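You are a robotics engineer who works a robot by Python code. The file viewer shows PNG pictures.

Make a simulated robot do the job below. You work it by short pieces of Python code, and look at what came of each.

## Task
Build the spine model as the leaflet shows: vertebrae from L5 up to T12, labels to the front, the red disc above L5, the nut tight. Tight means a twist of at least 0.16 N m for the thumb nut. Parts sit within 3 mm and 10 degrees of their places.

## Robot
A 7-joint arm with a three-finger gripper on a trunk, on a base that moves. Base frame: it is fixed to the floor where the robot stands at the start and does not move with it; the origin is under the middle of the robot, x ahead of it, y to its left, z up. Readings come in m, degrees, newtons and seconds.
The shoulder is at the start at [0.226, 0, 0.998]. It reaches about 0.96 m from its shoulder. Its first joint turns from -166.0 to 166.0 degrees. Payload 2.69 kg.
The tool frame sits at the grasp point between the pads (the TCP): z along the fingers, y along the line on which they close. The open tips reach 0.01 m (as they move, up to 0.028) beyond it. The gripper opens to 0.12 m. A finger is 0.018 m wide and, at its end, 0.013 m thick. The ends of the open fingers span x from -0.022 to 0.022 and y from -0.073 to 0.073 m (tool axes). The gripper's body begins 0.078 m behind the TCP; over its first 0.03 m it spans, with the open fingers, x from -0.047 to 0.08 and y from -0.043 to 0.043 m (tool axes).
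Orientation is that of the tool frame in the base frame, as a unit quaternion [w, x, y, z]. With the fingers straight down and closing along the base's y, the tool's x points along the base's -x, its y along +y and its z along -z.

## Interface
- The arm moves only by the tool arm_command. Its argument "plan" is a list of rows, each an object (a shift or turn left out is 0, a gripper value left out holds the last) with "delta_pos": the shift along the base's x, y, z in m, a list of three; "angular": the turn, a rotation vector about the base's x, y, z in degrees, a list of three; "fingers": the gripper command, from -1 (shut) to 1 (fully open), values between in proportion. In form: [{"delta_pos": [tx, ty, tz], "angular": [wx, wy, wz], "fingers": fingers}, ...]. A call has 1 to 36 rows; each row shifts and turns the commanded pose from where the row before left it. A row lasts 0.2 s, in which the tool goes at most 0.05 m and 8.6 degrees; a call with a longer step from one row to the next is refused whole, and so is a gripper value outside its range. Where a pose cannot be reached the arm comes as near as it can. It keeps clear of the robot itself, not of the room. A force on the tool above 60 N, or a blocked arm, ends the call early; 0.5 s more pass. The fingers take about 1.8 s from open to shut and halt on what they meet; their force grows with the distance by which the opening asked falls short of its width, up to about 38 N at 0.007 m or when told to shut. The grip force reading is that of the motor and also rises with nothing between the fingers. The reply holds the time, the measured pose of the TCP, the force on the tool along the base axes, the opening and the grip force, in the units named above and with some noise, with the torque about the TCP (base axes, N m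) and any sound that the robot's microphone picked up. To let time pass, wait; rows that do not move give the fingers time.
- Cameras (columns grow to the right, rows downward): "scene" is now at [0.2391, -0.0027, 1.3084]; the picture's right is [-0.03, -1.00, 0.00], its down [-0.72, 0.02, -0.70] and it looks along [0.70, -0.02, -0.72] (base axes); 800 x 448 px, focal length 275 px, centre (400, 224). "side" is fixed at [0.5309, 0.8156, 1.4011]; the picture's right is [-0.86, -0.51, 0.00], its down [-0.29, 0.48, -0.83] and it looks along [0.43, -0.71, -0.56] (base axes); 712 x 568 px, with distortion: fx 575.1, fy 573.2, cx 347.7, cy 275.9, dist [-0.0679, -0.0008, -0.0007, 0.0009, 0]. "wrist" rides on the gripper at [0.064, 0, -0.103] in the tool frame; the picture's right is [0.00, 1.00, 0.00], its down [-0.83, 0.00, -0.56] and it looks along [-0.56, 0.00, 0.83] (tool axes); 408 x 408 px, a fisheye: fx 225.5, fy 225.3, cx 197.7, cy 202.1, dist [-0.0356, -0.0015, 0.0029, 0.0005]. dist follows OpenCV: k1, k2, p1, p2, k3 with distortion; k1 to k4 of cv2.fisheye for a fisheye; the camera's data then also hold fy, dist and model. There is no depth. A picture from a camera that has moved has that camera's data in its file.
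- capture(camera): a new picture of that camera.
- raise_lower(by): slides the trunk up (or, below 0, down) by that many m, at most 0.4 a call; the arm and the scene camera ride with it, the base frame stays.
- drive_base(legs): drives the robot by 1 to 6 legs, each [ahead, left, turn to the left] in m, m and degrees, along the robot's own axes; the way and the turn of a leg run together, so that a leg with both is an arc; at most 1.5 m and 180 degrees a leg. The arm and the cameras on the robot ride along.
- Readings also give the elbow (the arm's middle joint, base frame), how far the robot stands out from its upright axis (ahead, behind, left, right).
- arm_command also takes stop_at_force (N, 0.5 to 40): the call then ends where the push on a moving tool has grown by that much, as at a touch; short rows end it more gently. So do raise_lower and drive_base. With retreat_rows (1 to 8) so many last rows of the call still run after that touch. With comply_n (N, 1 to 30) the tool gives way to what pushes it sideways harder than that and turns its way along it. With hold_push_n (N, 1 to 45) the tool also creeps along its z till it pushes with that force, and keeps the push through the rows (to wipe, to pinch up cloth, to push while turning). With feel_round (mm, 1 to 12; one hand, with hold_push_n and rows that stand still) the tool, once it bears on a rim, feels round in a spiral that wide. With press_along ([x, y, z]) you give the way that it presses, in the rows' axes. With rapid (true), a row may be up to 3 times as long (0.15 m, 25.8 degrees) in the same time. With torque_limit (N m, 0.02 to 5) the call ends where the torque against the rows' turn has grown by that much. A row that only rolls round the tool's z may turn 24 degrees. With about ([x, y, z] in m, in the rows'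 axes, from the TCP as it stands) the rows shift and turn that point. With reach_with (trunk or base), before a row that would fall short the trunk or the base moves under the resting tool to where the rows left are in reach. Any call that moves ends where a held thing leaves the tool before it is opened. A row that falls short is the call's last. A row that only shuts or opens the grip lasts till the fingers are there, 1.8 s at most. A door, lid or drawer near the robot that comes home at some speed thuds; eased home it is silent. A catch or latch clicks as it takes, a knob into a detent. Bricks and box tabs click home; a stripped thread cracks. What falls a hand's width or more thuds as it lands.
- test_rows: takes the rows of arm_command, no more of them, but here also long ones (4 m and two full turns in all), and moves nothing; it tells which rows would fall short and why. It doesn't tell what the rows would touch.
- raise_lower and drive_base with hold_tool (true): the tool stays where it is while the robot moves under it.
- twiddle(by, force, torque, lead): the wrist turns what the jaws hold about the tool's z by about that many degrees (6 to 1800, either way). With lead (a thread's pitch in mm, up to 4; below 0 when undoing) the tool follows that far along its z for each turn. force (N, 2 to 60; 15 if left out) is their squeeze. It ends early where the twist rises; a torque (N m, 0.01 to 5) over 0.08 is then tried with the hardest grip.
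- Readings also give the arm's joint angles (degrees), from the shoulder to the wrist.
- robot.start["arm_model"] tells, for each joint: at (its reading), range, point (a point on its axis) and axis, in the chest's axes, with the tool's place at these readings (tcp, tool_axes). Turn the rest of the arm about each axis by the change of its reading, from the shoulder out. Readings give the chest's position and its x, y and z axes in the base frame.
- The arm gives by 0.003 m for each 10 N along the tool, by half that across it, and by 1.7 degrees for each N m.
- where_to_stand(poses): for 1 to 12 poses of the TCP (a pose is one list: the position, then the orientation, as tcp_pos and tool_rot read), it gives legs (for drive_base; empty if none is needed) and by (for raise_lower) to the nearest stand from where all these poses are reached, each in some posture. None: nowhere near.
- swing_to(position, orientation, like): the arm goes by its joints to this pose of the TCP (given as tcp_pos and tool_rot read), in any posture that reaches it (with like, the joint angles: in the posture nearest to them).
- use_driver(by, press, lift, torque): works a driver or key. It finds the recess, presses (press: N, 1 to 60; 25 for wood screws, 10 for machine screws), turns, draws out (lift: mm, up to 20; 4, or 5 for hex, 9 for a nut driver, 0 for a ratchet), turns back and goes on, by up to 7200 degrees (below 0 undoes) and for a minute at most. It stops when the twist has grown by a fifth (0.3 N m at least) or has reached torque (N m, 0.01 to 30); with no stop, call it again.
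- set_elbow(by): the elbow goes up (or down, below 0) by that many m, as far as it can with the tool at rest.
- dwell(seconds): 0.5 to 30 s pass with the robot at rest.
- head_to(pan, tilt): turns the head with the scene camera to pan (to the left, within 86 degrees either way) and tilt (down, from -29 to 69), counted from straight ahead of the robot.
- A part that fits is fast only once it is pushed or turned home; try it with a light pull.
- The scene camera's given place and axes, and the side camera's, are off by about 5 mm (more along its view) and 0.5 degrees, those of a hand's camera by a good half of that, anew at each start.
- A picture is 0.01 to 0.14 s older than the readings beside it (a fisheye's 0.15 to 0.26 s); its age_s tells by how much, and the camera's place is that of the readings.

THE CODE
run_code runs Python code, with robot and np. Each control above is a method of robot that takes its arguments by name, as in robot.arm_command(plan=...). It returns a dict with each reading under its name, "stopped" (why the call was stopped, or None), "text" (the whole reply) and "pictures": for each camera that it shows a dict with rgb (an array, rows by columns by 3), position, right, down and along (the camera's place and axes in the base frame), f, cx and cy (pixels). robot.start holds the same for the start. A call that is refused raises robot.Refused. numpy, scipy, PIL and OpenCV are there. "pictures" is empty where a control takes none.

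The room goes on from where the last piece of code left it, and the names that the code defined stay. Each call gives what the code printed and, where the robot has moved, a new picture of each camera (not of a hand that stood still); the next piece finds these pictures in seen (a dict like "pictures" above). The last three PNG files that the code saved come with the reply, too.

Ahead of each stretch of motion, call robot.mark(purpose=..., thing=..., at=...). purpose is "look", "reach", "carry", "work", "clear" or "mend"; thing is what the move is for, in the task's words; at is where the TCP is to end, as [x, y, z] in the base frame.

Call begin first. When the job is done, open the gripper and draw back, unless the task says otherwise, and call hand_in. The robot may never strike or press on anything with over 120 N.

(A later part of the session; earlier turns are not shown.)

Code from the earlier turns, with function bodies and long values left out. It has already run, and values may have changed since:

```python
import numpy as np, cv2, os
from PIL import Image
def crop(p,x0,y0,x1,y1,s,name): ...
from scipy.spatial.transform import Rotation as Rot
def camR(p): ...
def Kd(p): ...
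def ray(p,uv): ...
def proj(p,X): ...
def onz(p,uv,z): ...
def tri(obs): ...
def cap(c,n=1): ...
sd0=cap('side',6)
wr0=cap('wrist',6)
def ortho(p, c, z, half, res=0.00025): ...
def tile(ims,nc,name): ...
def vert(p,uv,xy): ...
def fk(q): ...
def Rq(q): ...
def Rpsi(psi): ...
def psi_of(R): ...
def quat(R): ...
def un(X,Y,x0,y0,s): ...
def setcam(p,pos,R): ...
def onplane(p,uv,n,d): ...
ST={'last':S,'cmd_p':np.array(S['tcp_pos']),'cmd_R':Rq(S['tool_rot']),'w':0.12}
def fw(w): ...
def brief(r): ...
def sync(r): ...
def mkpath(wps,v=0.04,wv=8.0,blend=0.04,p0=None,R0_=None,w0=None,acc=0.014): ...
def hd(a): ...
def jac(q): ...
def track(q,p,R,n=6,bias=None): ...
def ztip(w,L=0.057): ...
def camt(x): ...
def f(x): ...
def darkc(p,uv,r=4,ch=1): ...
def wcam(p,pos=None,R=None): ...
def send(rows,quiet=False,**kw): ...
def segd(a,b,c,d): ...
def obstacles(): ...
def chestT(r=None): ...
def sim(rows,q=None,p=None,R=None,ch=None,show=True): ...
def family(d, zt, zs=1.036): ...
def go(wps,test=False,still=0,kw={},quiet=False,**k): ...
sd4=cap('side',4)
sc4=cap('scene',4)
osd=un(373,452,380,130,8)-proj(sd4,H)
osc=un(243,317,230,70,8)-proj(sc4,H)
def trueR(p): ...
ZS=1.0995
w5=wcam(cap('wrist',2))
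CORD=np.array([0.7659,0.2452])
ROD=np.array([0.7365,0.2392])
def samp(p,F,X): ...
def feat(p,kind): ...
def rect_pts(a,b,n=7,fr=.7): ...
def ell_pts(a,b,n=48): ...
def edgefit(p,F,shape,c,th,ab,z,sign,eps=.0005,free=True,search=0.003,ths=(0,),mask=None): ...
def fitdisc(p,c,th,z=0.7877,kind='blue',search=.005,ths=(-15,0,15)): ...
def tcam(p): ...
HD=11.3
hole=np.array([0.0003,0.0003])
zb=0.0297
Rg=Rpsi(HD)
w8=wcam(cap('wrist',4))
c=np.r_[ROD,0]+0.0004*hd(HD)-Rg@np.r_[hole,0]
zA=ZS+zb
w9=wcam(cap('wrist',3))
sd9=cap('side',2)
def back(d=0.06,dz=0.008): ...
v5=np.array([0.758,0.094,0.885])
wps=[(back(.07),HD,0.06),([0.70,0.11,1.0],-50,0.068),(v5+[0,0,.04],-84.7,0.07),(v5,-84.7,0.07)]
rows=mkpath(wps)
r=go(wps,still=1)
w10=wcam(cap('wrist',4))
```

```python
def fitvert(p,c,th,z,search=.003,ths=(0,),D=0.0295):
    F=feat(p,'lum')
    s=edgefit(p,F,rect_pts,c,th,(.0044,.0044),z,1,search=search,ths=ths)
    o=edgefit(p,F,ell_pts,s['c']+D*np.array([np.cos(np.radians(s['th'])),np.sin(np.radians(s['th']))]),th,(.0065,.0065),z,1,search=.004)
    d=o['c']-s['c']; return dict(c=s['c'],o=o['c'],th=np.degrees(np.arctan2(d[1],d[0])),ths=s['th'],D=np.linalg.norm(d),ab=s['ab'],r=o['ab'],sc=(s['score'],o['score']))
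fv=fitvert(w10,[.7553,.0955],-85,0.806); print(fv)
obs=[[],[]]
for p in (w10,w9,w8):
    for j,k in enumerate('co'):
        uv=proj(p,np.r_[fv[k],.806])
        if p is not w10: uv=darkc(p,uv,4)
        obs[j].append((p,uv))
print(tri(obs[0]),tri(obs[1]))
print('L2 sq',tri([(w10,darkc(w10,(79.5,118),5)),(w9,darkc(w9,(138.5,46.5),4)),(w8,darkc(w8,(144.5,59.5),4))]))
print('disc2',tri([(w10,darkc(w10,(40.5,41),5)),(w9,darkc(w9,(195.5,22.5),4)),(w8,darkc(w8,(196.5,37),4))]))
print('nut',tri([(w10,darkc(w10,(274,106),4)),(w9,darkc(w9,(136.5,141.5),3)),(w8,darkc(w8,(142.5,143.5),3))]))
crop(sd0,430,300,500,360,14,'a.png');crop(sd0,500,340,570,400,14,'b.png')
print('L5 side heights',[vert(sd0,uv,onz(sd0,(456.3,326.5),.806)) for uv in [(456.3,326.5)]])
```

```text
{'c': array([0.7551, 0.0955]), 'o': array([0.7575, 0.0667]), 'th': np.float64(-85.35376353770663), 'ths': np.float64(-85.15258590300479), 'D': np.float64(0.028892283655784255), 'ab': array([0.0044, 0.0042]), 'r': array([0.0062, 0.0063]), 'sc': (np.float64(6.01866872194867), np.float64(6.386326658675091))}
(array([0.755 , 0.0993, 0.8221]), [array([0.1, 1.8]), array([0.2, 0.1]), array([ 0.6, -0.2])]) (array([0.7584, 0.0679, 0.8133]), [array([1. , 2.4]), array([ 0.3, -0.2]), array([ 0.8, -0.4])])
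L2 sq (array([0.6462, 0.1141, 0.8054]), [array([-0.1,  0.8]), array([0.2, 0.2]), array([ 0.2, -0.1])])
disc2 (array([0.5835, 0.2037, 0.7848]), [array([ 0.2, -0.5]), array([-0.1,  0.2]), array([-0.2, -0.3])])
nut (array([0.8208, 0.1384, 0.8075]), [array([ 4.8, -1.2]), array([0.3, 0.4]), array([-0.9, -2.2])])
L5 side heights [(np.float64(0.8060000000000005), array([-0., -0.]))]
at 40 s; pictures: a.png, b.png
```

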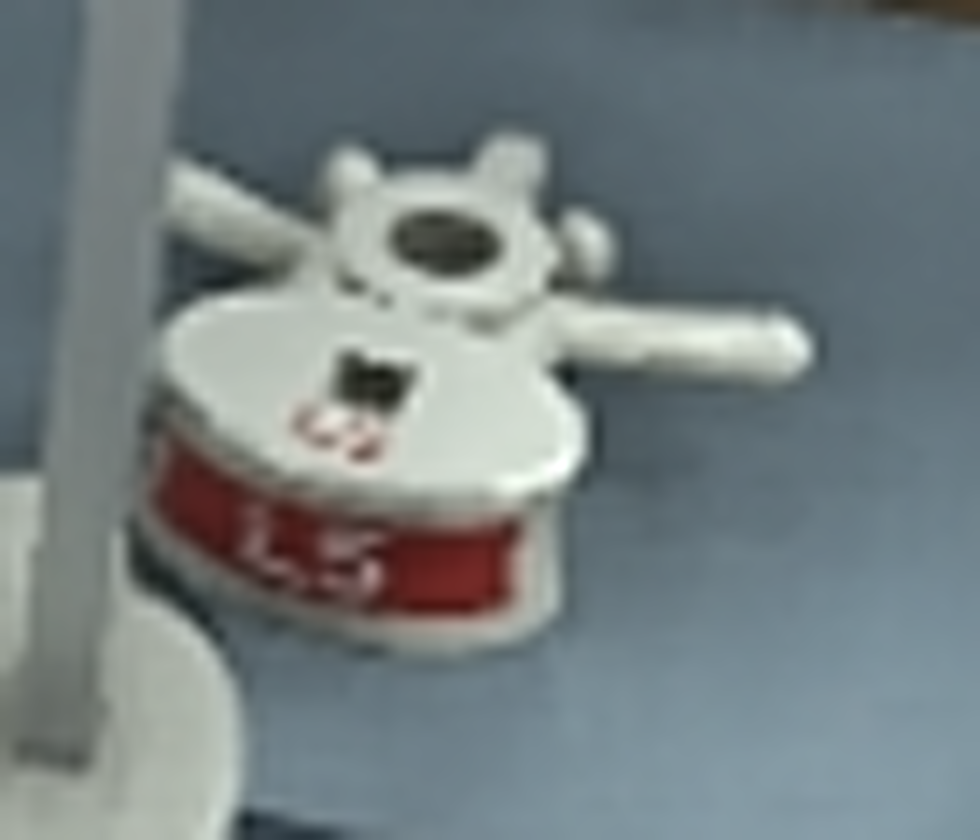

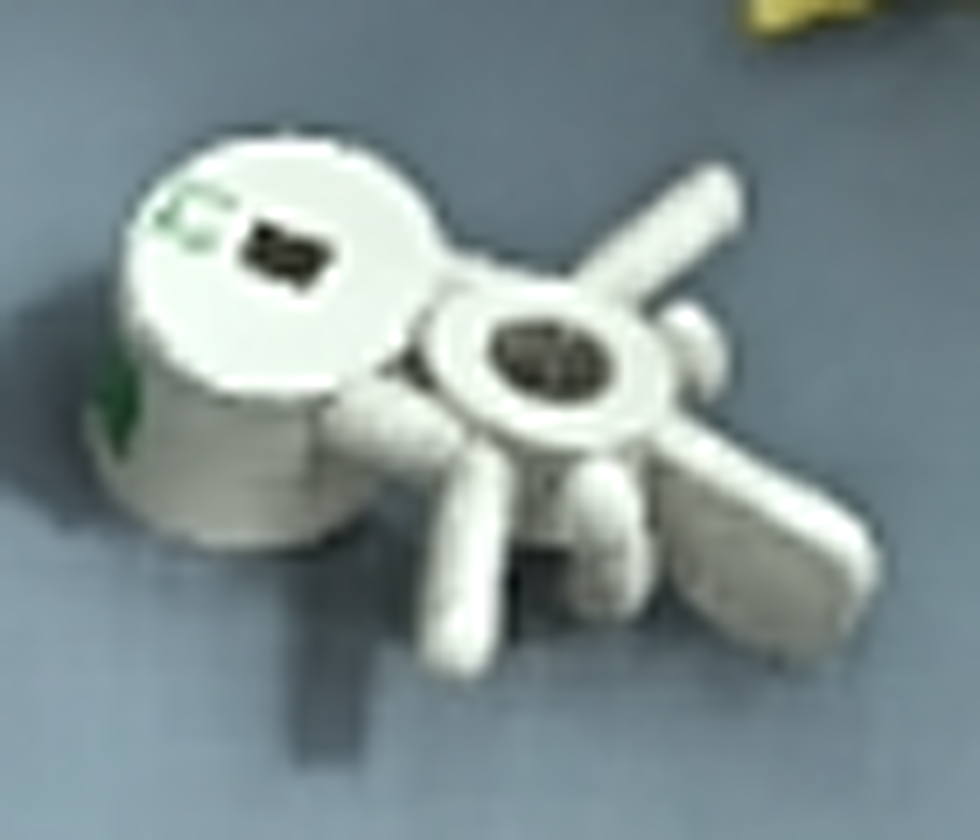

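```python
ps=-85.3; g=np.r_[fv['c'],0.820]
robot.mark(purpose='reach',thing='vertebra L5',at=[float(x) for x in g])
rows=mkpath([(g+[0,0,.03],ps,0.064),(g,ps,0.062)],v=0.022,blend=.015,acc=.008)+[{'delta_pos':[0,0,0]},{'fingers':fw(0.045)},{'delta_pos':[0,0,0]},{'delta_pos':[0,0,0]}]
r=send(rows)
w11=cap('wrist',3); T=tcam(w11)
fv=fitvert(T,[0,0],180,g[2]-0.8057); print(fv)
crop(w11,120,110,280,260,6,'a.png')
```

```text
t 42.8 tcp [0.7544, 0.0957, 0.8204] psi -85.79 tilt [-0.16 -0.01] F [0.1, 0.3, 0.5] M [0.0, 0.0, -0.02] w 0.0515 gf 22.5 stopped None
   q [36.9, 100.2, -96.4, 95.0, -80.2, 83.0, -37.4] elbow [0.5284, -0.1835, 1.0942] base [-0.0007, 0.0015, -0.0] chestz 1.0362
    ['mean force: [0.14, -0.12, 0.04]', "joints allow a turn about the tool's z of: [220.0, -130.0]"]
   cmd [0.7551 0.0955 0.82  ] -85.30 read-cmd [-0.7  0.2  0.4]
{'c': array([-0.0016, -0.0001]), 'o': array([-0.0313,  0.0001]), 'th': np.float64(179.6269181678397), 'ths': np.float64(178.95338741967169), 'D': np.float64(0.029762752213584612), 'ab': array([0.0044, 0.0044]), 'r': array([0.0066, 0.0066]), 'sc': (np.float64(3.9393201623519967), np.float64(6.8666906763662565))}
at 43 s; pictures: scene, wrist, side, a.png
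```

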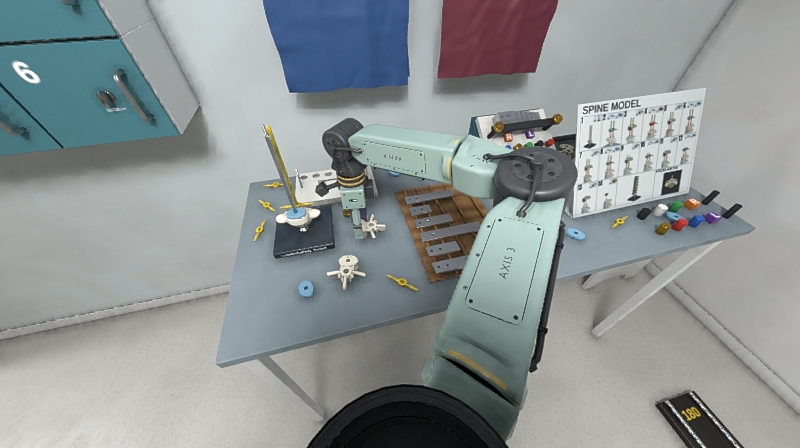

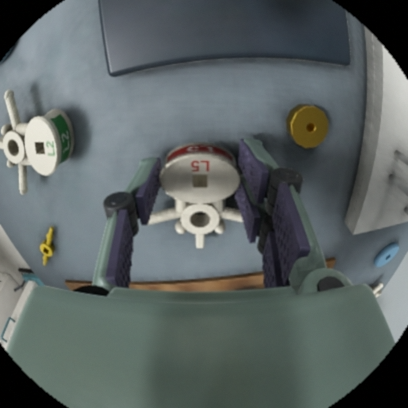

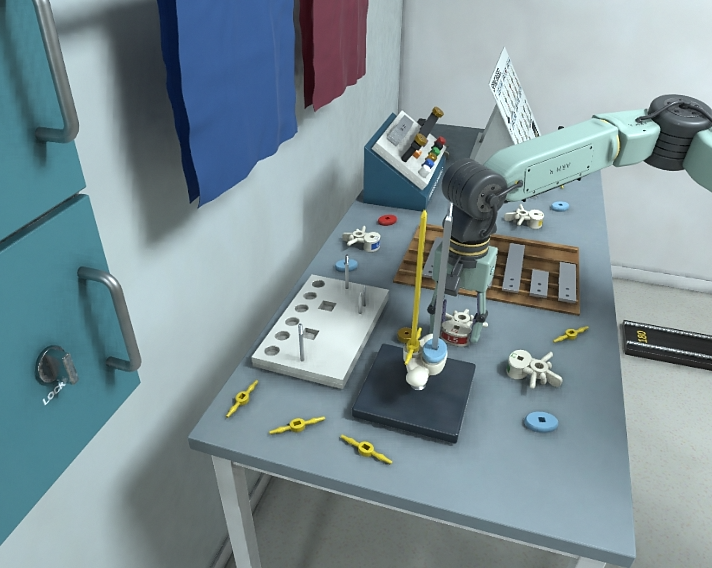

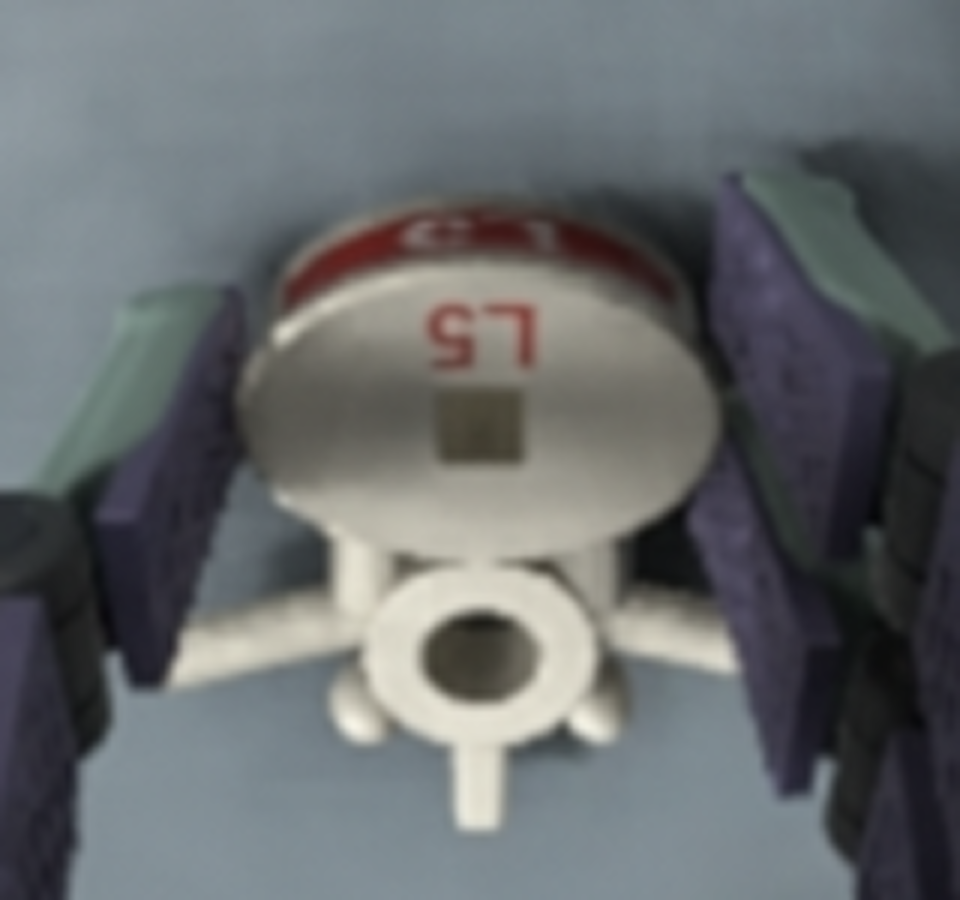

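```python
print('bottom front',onz(T,un(482,199,120,110,6),0.0403))
for z in (.010,.012,.0143):
    print(z,[onz(T,un(482,y,120,110,6),z)[0].round(4) for y in (258,426,558,655)])
a=tri([(w10,proj(w10,[.7551,.0955,.806])),(sd0,un(373,382,430,300,14))]); b=tri([(w10,proj(w10,[.7575,.0667,.806])),(sd0,un(445,242,430,300,14))]); print(a,b)
print(tri([(w10,darkc(w10,(79.5,118),5)),(sd0,un(287,254,500,340,14))]), tri([(w10,darkc(w10,(40.5,41),5)),(sd0,darkc(sd0,(541.5,419),6))]))
sd11=cap('side',3);crop(sd11,430,270,510,360,11,'a.png')
```

```text
bottom front [0.0137 0.0004 0.0403]
0.01 [np.float64(0.0183), np.float64(0.0007), np.float64(-0.0147), np.float64(-0.0275)]
0.012 [np.float64(0.0175), np.float64(-0.0004), np.float64(-0.0161), np.float64(-0.029)]
0.0143 [np.float64(0.0166), np.float64(-0.0016), np.float64(-0.0177), np.float64(-0.0308)]
(array([0.7542, 0.0961, 0.8088]), [array([-1. ,  0.3]), array([-0.5, -0. ])]) (array([0.7565, 0.0681, 0.8098]), [array([-1. ,  0.4]), array([-0.6,  0. ])])
(array([0.6427, 0.1128, 0.8033]), [array([-2.1,  1.8]), array([-1.5,  0.8])]) (array([0.5807, 0.2022, 0.7847]), [array([-1.7,  1.3]), array([-1.5,  0.6])])
at 43 s; pictures: a.png
```

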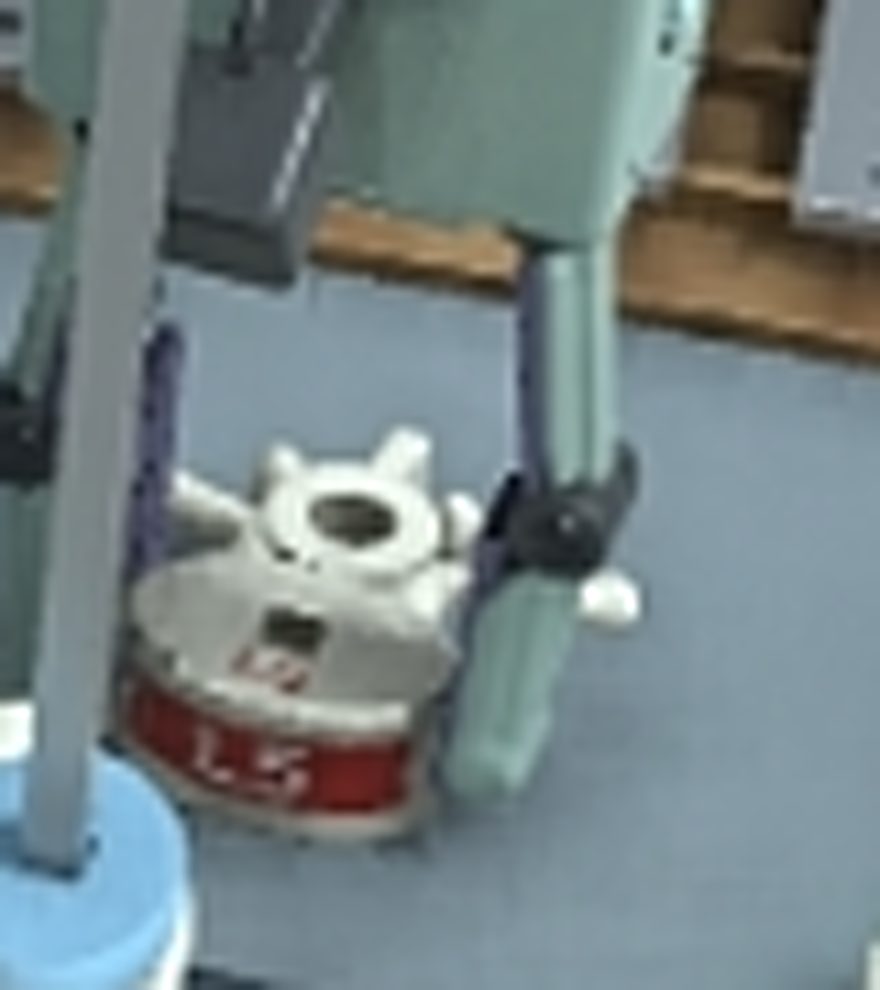

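```python
zb=0.0403; Rg=Rpsi(HD); hole=np.array([-0.0015,-0.0001])
ROD=np.array([0.7369,0.2393])
t=np.r_[ROD,ZS+zb+0.008]-Rg@np.r_[hole,0]
wps=[([g[0],g[1],0.93],-80,None),([0.72,0.115,t[2]+.004],-25,None),(t+[0,-.02,.003],HD-3,None),(t,HD,None)]
rows=mkpath(wps,blend=.04); sim(rows)
robot.mark(purpose='carry',thing='vertebra L5',at=[float(t[0]),float(t[1]),1.029])
r=go(wps,blend=.04,still=1)
w12=wcam(cap('wrist',4)); sd12=cap('side',4); sc12=cap('scene',4)
print(proj(w12,np.r_[ROD,ZS]),proj(w12,np.r_[CORD,1.084]))
crop(w12,140,120,260,260,7,'a.png'); crop(sd12,390,150,500,250,9,'b.png');crop(sc12,225,85,305,160,12,'c.png')
```

```text
sim: q [   9.  118.  -75.   59.  -72.  116. -133.] elbow [ 0.5395 -0.0135  1.2139] lim -1 {('wrist', 'rod'): (0.085, 4), ('cam', 'rod'): (0.049, 3)}
t 46.6 tcp [0.7353, 0.2399, 1.1488] psi 11.14 tilt [0. 0.] F [-0.1, -0.1, -1.0] M [-0.01, 0.03, -0.01] w 0.0515 gf 22.7 stopped None
   q [9.0, 119.7, -77.2, 58.8, -69.1, 114.9, -133.2] elbow [0.5376, -0.0128, 1.2217] base [-0.0007, 0.0015, -0.0] chestz 1.0364
    ["joints allow a turn about the tool's z of: [300.0, -30.0]"]
   cmd [0.7354 0.2391 1.1478] 11.30 read-cmd [-0.1  0.8  1. ]
[199.1156 158.6223] [199.0702 183.3135]
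at 47 s; pictures: scene, wrist, side, a.png, b.png, c.png
```

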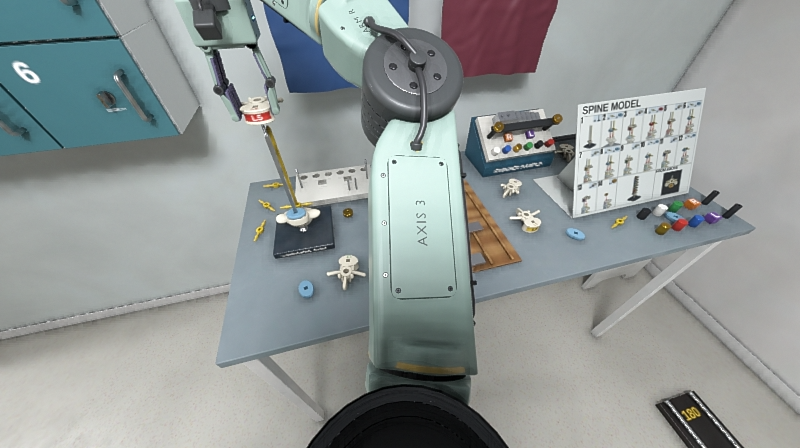

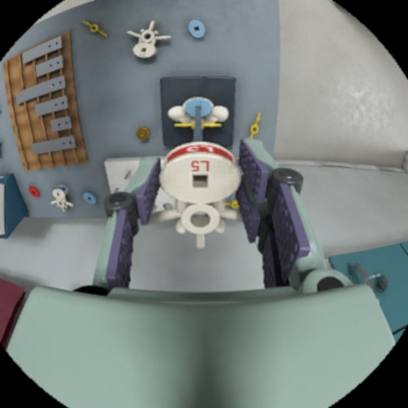

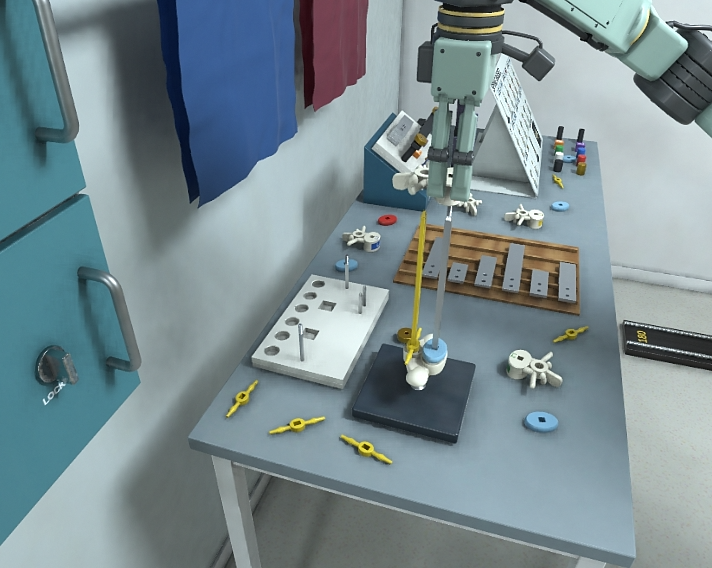

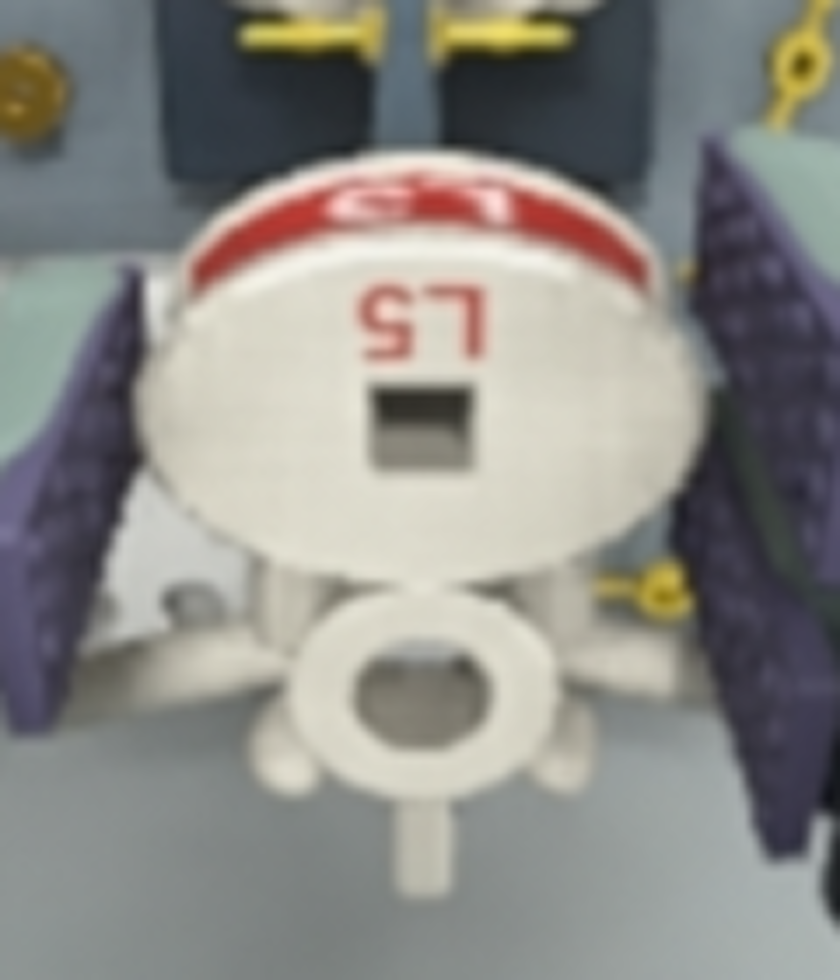

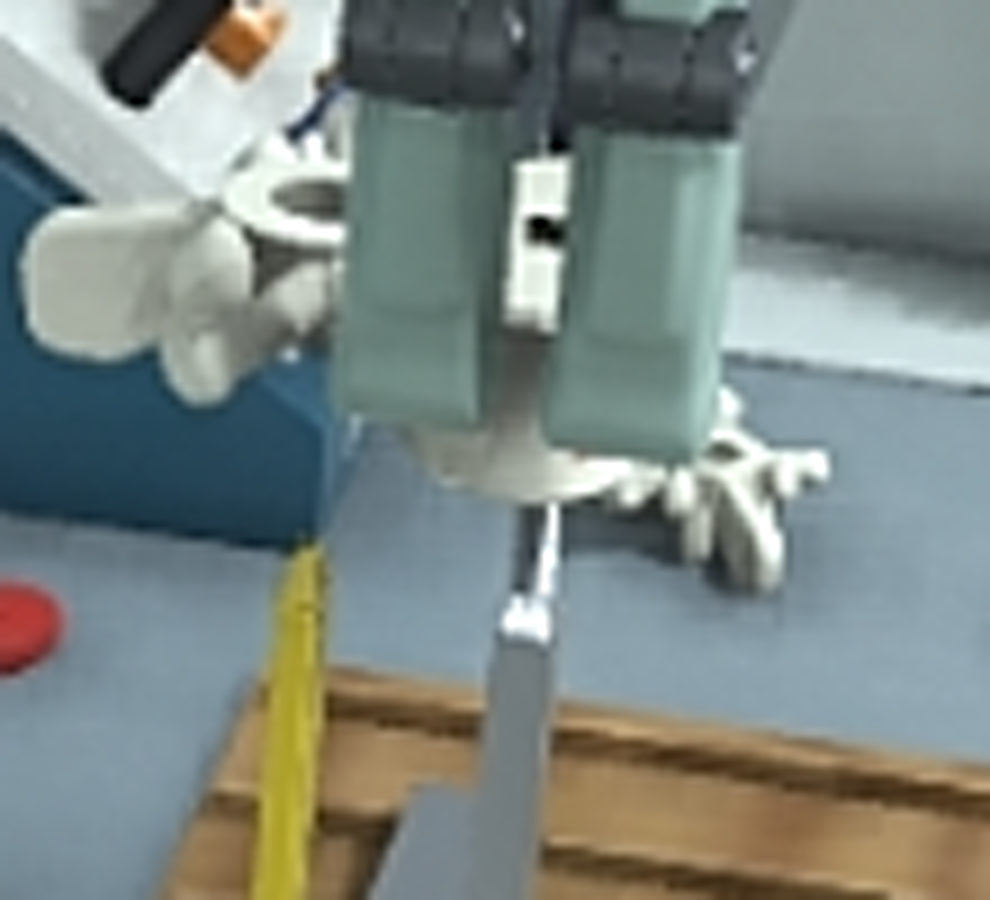

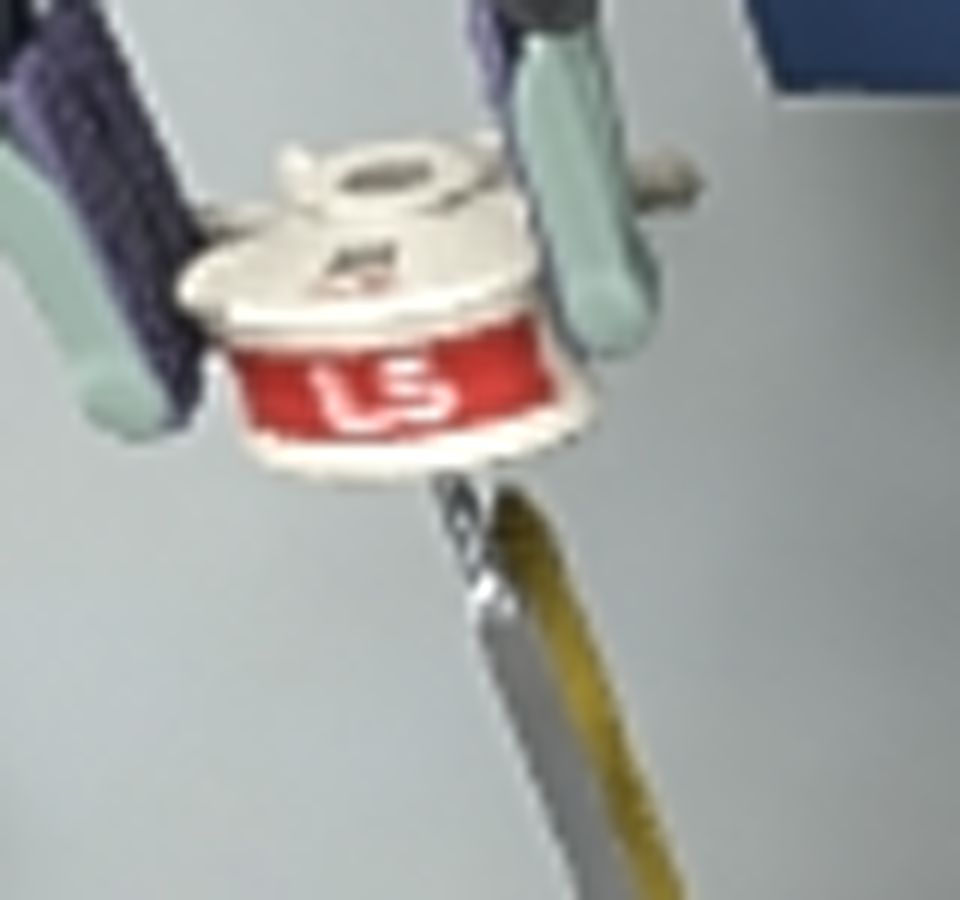

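```python
stud=tri([(sd4,un(566,582,380,130,8)-osd),(sc4,un(261,441,230,70,8)-osc)])[0]
ob=[(sd12,un(553,231,390,150,9)-osd),(sc12,un(364,258,225,85,12)-osc)]
X,e=tri(ob); print('sq',X,e,'stud',stud)
T=tcam(w12); fv=fitvert(T,[0,0],180,0.0143); print(fv)
print('tool z of top',ST['cmd_p'][2]-X[2], 'wrist-hole at that z',onz(w12,proj(T,np.r_[fv['c'],.0143]),X[2]))
ob=[(sd12,un(326,200,390,150,9)-osd),(sc12,un(386,176,225,85,12)-osc)]
X2,e=tri(ob); print('round',X2,e,onz(w12,proj(T,np.r_[fv['o'],.0143]),X2[2]))
print('rod mid by wrist',proj(w12,np.r_[ROD-0.004*hd(HD)[:2],1.03]),un(407,110,140,120,7))
```

```text
sq [0.7389 0.2421 1.1336] [array([0. , 0.1]), array([ 0. , -0.1])] stud [0.7368 0.2408 1.0993]
{'c': array([-0.0018,  0.0001]), 'o': array([-0.0311,  0.0003]), 'th': np.float64(179.48722223090343), 'ths': np.float64(180.29742361439145), 'D': np.float64(0.029397736697507424), 'ab': array([0.0041, 0.0044]), 'r': array([0.0068, 0.0067]), 'sc': (np.float64(6.795599649897751), np.float64(5.243908521807601))}
tool z of top 0.014211775418199624 wrist-hole at that z [0.7371 0.2395 1.1336]
round [0.7675 0.2481 1.1339] [array([-0. , -0.2]), array([-0. ,  0.1])] [0.7656 0.2455 1.1339]
rod mid by wrist [198.7868 128.9077] [197.7143 135.2857]
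at 47 s; pictures: none, as the robot has not moved
```

```python
c=ST['cmd_p']+[-0.0006,-0.0006,0]; zA=ZS+zb
r=go([([c[0],c[1],zA+.004],HD,None),([c[0],c[1],zA-0.050],HD,None)],v=0.005,blend=.003,still=2,kw=dict(stop_at_force=3.5))
w13=wcam(cap('wrist',3)); crop(w13,150,120,250,250,8,'a.png')
```

```text
t 49.6 tcp [0.7349, 0.2393, 1.0919] psi 11.02 tilt [0. 0.] F [-0.7, 0.5, -0.3] M [0.02, 0.02, -0.03] w 0.0515 gf 23.0 stopped None
   q [13.4, 115.0, -77.5, 69.2, -69.8, 109.5, -129.0] elbow [0.5473, -0.0402, 1.1945] base [-0.0007, 0.0015, -0.0] chestz 1.0364
    ['mean force: [-0.59, -0.19, -0.32]', "joints allow a turn about the tool's z of: [300.0, -40.0]"]
   cmd [0.7348 0.2385 1.0898] 11.30 read-cmd [0.1 0.8 2.1]
at 50 s; pictures: scene, wrist, side, a.png
```

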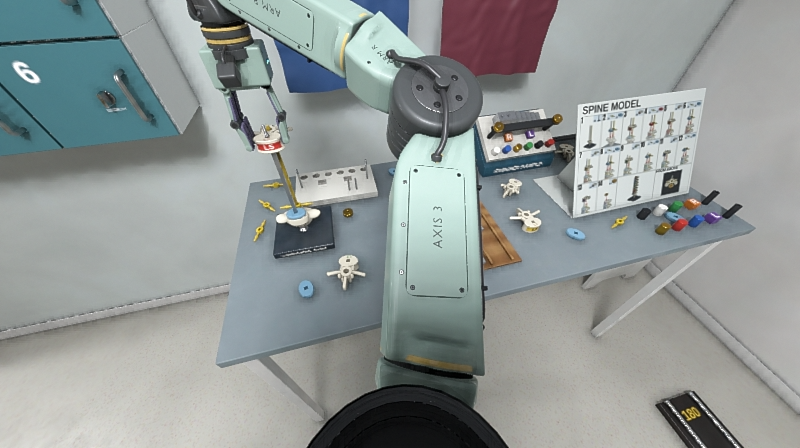

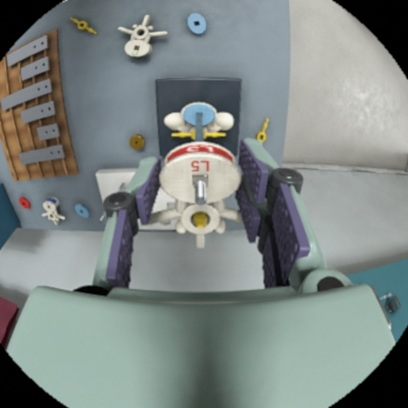

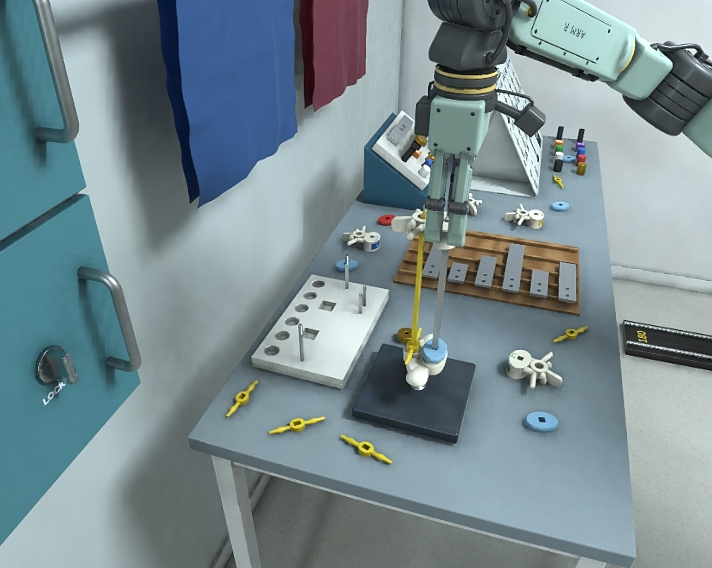

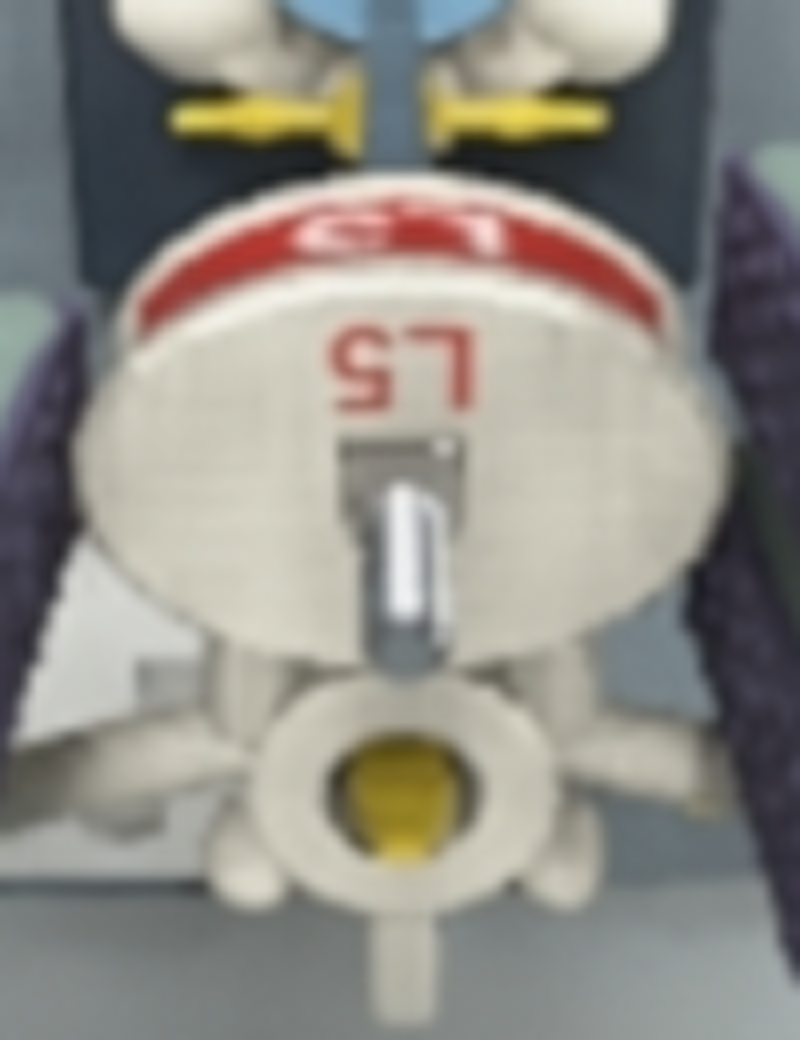

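```python
r=go([([c[0]+.0002,c[1],1.029],HD,None)],v=0.005,still=2,kw=dict(stop_at_force=4))
if not r['stopped']:
    robot.mark(purpose='clear',thing='vertebra L5',at=[0.67,0.226,1.04])
    r=send([{'fingers':fw(0.064)},{'delta_pos':[0,0,0]},{'delta_pos':[0,0,0]}])
sd9=cap('side',3); crop(sd9,375,280,485,400,8,'a.png'); sc9=cap('scene',3); crop(sc9,260,170,340,250,10,'b.png')
```

```text
t 52.8 tcp [0.7342, 0.2378, 1.0304] psi 11.02 tilt [0. 0.] F [-0.2, -0.7, -0.1] M [-0.03, 0.04, -0.02] w 0.0515 gf 22.6 stopped None
   q [16.3, 110.2, -79.3, 77.1, -72.0, 104.2, -126.0] elbow [0.5552, -0.0604, 1.1634] base [-0.0007, 0.0015, -0.0] chestz 1.0364
    ['mean force: [-0.26, 0.14, -0.25]', "joints allow a turn about the tool's z of: [300.0, -40.0]"]
   cmd [0.735  0.2385 1.029 ] 11.30 read-cmd [-0.8 -0.7  1.4]
t 54.0 tcp [0.7343, 0.2378, 1.0304] psi 11.02 tilt [0. 0.] F [0.6, -0.1, 0.5] M [0.0, 0.01, 0.02] w 0.0641 gf 0.1 stopped None
   q [16.3, 110.2, -79.4, 77.1, -72.0, 104.2, -126.0] elbow [0.5552, -0.0604, 1.1634] base [-0.0007, 0.0015, -0.0] chestz 1.0364
    ['mean force: [0.02, -0.02, -0.05]', "joints allow a turn about the tool's z of: [300.0, -40.0]", 'heard: thud']
   cmd [0.735  0.2385 1.029 ] 11.30 read-cmd [-0.7 -0.7  1.4]
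at 54 s; pictures: scene, wrist, side, a.png, b.png
```

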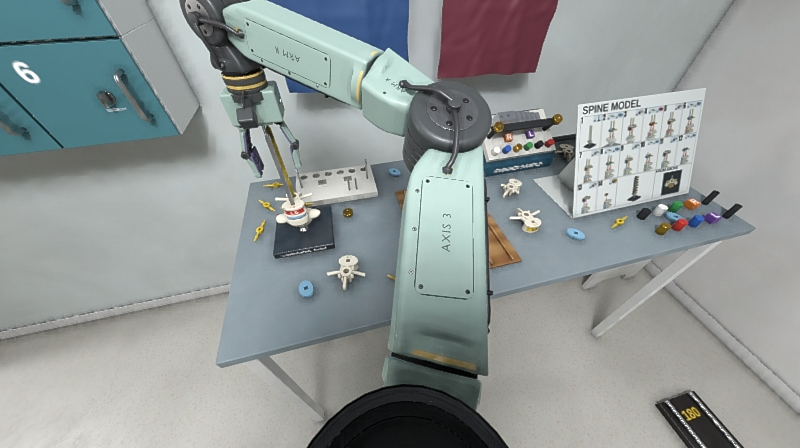

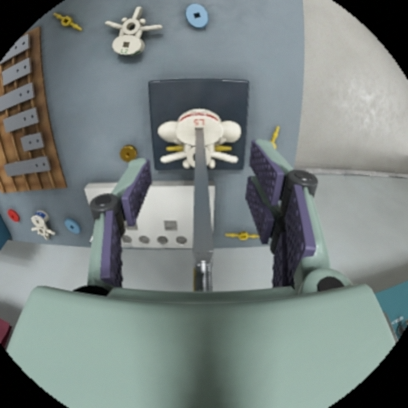

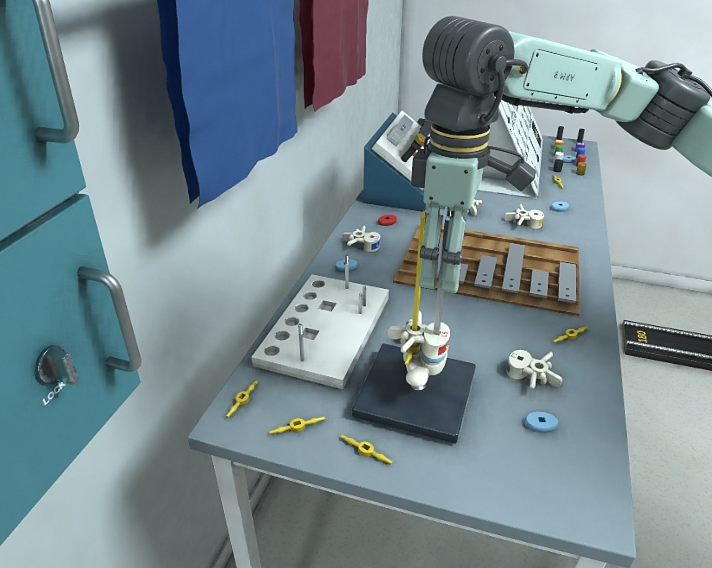

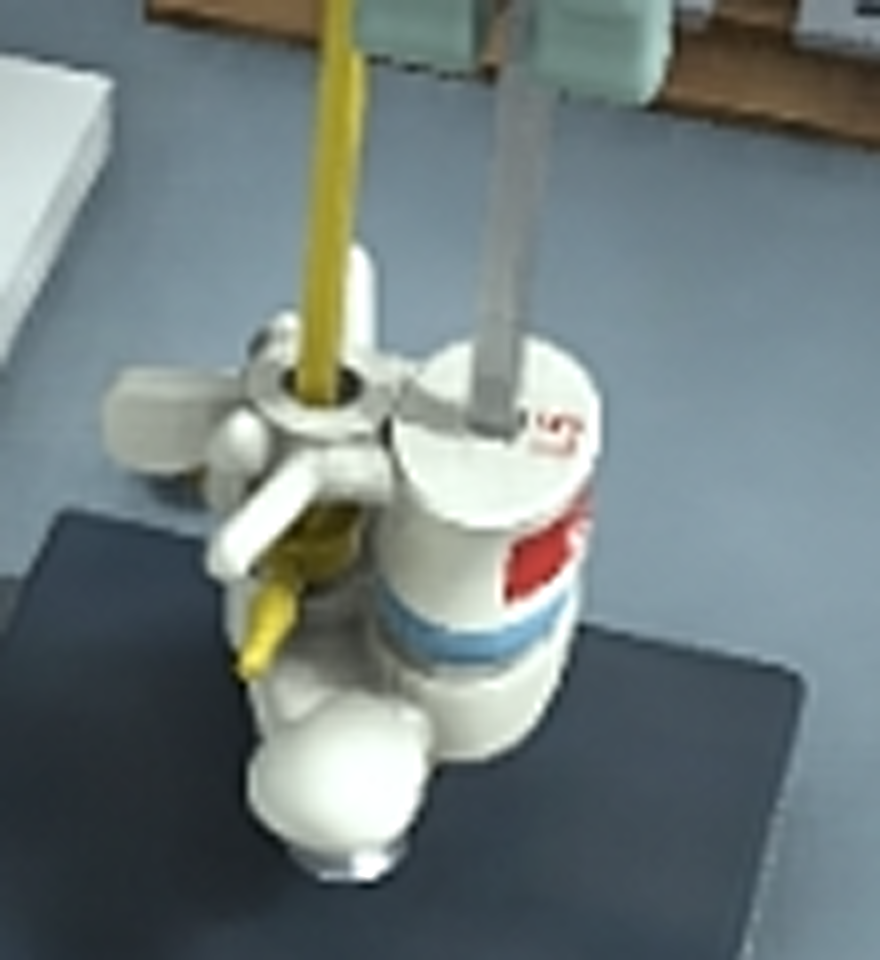

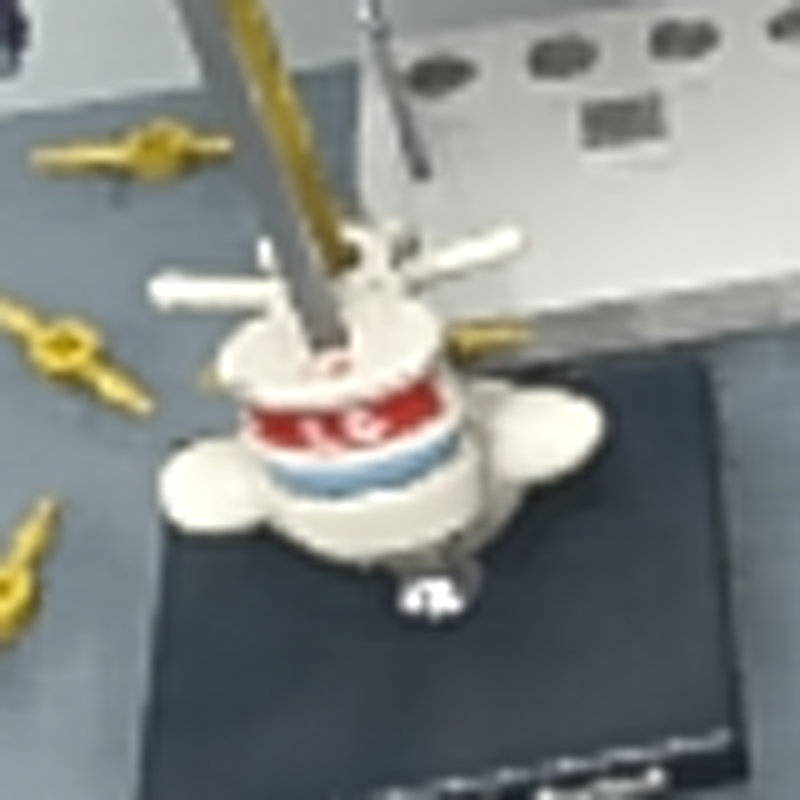

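```python
print('cab',tri([(sc12,(180.5,134)),(sd0,(140,383))]),tri([(sc12,(116,75)),(sd0,(80,271))]),tri([(sc12,(137,124)),(sd0,(108,362))]))
print('pin',tri([(sc9,un(372,5,260,170,10)),(sd0,(300.5,324))]))
w14=wcam(cap('wrist',3))
tile([ortho(w5,[.87,.385],0.7887,0.15,0.0005),ortho(sd0,[.87,.385],0.7887,0.15,0.0005)],2,'a.png')
def Rz(a): return Rot.from_euler('z',a,degrees=True).as_matrix()
def chest_of(b): return np.r_[np.array(b[:2])+0.126*hd(b[2])[:2],1.0365],Rz(b[2])
def ride(p,R,b0,b1):
    M=Rz(b1[2]-b0[2]); return M@(p-np.r_[b0[:2],0])+np.r_[b1[:2],0],M@R
def ngrasp(ring,axis):
    # axis: heading from ring toward the gripped arm
    ps=axis-10; R=Rpsi(ps); g=np.r_[ring[:2],0]-0.026*R[:,0]+0.004*R[:,1]; g[2]=0.807; return g,ps
rows=mkpath([(back(.07,.02),HD,0.04),(back(.08,.11),HD-20,0.03)])
q1,p1,R1=sim(rows)
b0=[0,0,0]
for sh,th in [((.36,.45),-20),((.36,.55),-25),((.40,.60),-35),((.42,.68),-35)]:
    b=list(np.array(sh)-0.226*hd(th)[:2])+[th]; p,R=ride(p1,R1,b0,b); print(np.round(b,3),p)
    g,ps=ngrasp([.968,.384],-84)
    rw=mkpath([(g+[0,0,.22],ps,None),(g,ps,None)],p0=p,R0_=R)
    sim(rw,q=q1,p=p,R=R,ch=chest_of(b))
```

```text
cab (array([0.9351, 0.5594, 0.9859]), [array([-0.3,  1.7]), array([-1.6, -4. ])]) (array([0.9139, 0.5974, 1.1448]), [array([-0.2, -1.6]), array([1.3, 3.7])]) (array([0.8981, 0.6058, 1.0491]), [array([ 0.3, -4.8]), array([ 5. , 11.8])])
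pin (array([0.9305, 0.2819, 0.8721]), [array([-0.1,  0.5]), array([-0.4, -0.9])])
sim: q [  22.  121.  -72.   81.  -60.  110. -101.] elbow [ 0.5174 -0.0798  1.2334] lim 3 {('wrist', 'rod'): (0.01, 0), ('cam', 'rod'): (0.048, 0)}
[  0.148   0.527 -20.   ] [0.8408 0.5121 1.139 ]
sim: q [  25.   99. -101.   74.  -78.   82.  -58.] elbow [0.6373 0.2231 1.086 ] lim 3 {('upper', 'rod'): (0.041, 15), ('fore', 'rod'): (-0.03, 15), ('fore', 'cloth'): (0.043, 15), ('wrist', 'cloth'): (0.04, 15), ('cam', 'cloth'): (0.072, 10)}
[  0.155   0.646 -25.   ] [0.8444 0.57   1.139 ]
sim: q [  25.   97. -100.   67.  -80.   84.  -71.] elbow [0.6152 0.2964 1.0744] lim 3 {('upper', 'rod'): (0.074, 14), ('fore', 'rod'): (0.023, 14), ('fore', 'cloth'): (0.042, 10), ('wrist', 'cloth'): (0.04, 14), ('cam', 'cloth'): (0.072, 9)}
[  0.215   0.73  -35.   ] [0.8805 0.5356 1.139 ]
sim: q [ 24.  98. -99.  73. -80.  83. -73.] elbow [0.6133 0.3109 1.0783] lim 3 {('upper', 'rod'): (0.083, 13), ('fore', 'rod'): (0.032, 13), ('fore', 'cloth'): (0.042, 7), ('wrist', 'cloth'): (0.04, 13), ('cam', 'cloth'): (0.072, 8)}
[  0.235   0.81  -35.   ] [0.9005 0.6156 1.139 ]
sim: q [ 29.  96. -98.  68. -81.  85. -83.] elbow [0.6098 0.3737 1.0688] lim 3 {('fore', 'rod'): (0.069, 14), ('fore', 'cloth'): (0.042, 8), ('wrist', 'cloth'): (0.04, 14), ('cam', 'cloth'): (0.072, 9)}
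at 54 s; pictures: a.png
```

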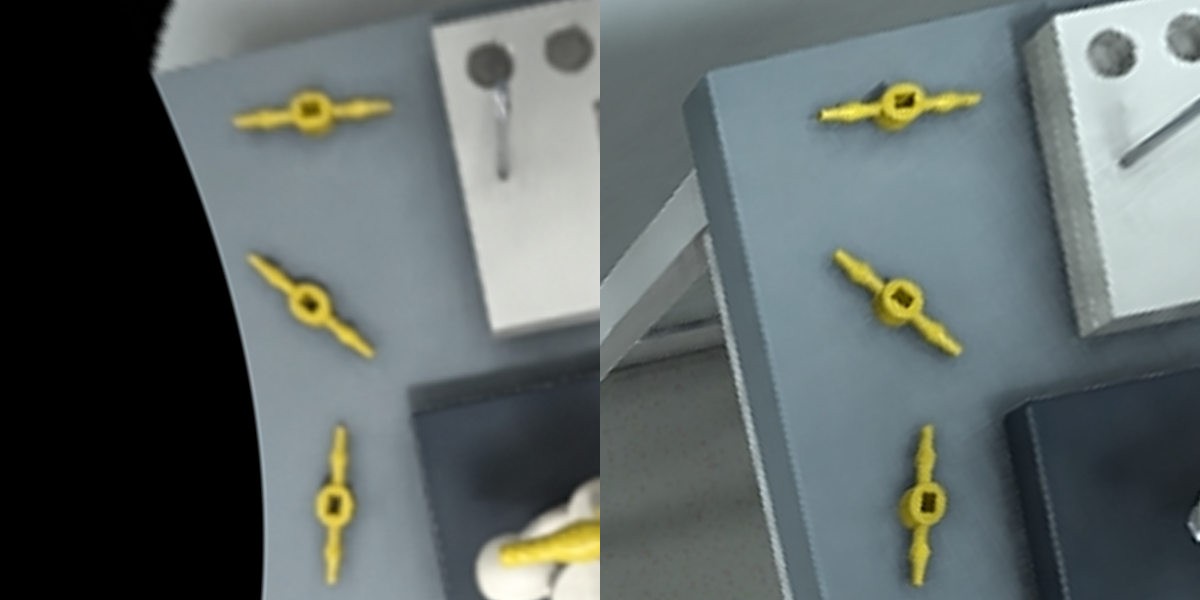

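```python
print('wood',onz(wr0,(317,14),0),onz(wr0,(319,19),0),'cloth',tri([(sc12,(289,92)),(sd0,(198,207))]))
_ob=obstacles
def obstacles():
    o=_ob()
    o['cloth']=[(np.array([1.11,.29,zz]),np.array([1.267,-.51,zz]),.02) for zz in (1.03,1.1,1.17,1.24)]
    c0=np.array([.935,.556]);u=hd(102)[:2];v=hd(12)[:2]
    o['cab']=[(np.r_[c0,zz],np.r_[c0+.6*u,zz],.0) for zz in (.99,1.07,1.15,1.23,1.31,1.39)]+[(np.r_[c0,zz],np.r_[c0+.2*v,zz],.0) for zz in (.99,1.07,1.15,1.23,1.31,1.39)]+[(np.array([.885,.595,1.04]),np.array([.885,.595,1.45]),.012)]
    return o
def leg_for(b0,b1):
    th=np.radians(b1[2]-b0[2]); d=Rz(-b0[2])[:2,:2]@(np.array(b1[:2])-np.array(b0[:2]))
    k=1 if abs(th)<1e-6 else (th/2)/np.sin(th/2); v=k*Rz(-np.degrees(th)/2)[:2,:2]@d
    return [float(v[0]),float(v[1]),float(np.degrees(th))]
def arc(b0,leg,t):
    th=np.radians(leg[2])*t; k=1 if abs(th)<1e-6 else np.sin(th/2)/(th/2)
    d=k*t*Rz(b0[2]+np.degrees(th)/2)[:2,:2]@np.array(leg[:2]); return [b0[0]+d[0],b0[1]+d[1],b0[2]+np.degrees(th)]
def simride(q,p,R,b0,b1):
    leg=leg_for(b0,b1); print('leg',np.round(leg,3)); O=obstacles(); best={}
    for t in np.linspace(0,1,21):
        b=arc(b0,leg,t); c,Rc=chest_of(b); pp,RR=ride(p,R,b0,b); pts=fk(q)[2]@Rc.T+c
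        links={'upper':(pts[1],pts[3],.055),'fore':(pts[3],pts[5],.048),'wrist':(pts[5],pp-RR[:,2]*.1,.05),'fing':(pp-RR[:,2]*.1,pp+RR[:,2]*.01,.045),'cam':(pp+RR@[.03,0,-.125],pp+RR@[.07,0,-.11],.02)}
        for ln,(a,b_,ra) in links.items():
            for on,ss in O.items(): best[(ln,on)]=min(best.get((ln,on),9),min(segd(a,b_,s[0],s[1])-ra-s[2] for s in ss))
        best['corner']=min(best.get('corner',9),segd(np.r_[b[:2],0],np.r_[b[:2],0]+1e-9,np.array([.43,.35,0]),np.array([.732,-1.0,0])))
    print('ride',{k:round(float(v),3) for k,v in best.items() if v<.1 or k=='corner'},'end tcp',pp)
    return pp,RR
wps=[(back(.075,.012),HD,0.05),([0.59,0.08,1.09],-30,0.026)]
rows=mkpath(wps); q1,p1,R1=sim(rows)
bA=list(np.array((.41,.64))-0.226*hd(-35)[:2])+[-35]
p,R=simride(q1,p1,R1,[0,0,0],bA)
g,ps=ngrasp([.967,.382],-84.3)
sim(mkpath([(g+[-.03,.01,.2],ps,None),(g,ps,None)],p0=p,R0_=R),q=q1,p=p,R=R,ch=chest_of(bA));
Image.fromarray(w14['rgb']).resize((816,816)).save('a.png')
```

```text
wood [-0.0945  0.9194  0.    ] [-0.066   0.9313  0.    ] cloth (array([1.0888, 0.2972, 1.0335]), [array([-0.1,  1.5]), array([-0.8, -2.9])])
sim: q [ 53. 117. -61. 110. -54. 104. -81.] elbow [ 0.4389 -0.2298  1.2157] lim 7 {('wrist', 'rod'): (0.008, 0), ('cam', 'rod'): (0.047, 0)}
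leg [ -0.017   0.814 -35.   ]
ride {('wrist', 'rod'): 0.089, ('fing', 'rod'): 0.062, 'corner': 0.375} end tcp [0.7541 0.4968 1.09  ]
sim: q [ 27.  97. -99.  71. -80.  84. -78.] elbow [0.6091 0.3404 1.0748] lim 7 {('fore', 'rod'): (0.049, 12), ('fore', 'cloth'): (0.088, 12), ('wrist', 'cloth'): (0.086, 12), ('cam', 'cab'): (0.076, 3)}
at 54 s; pictures: a.png
```

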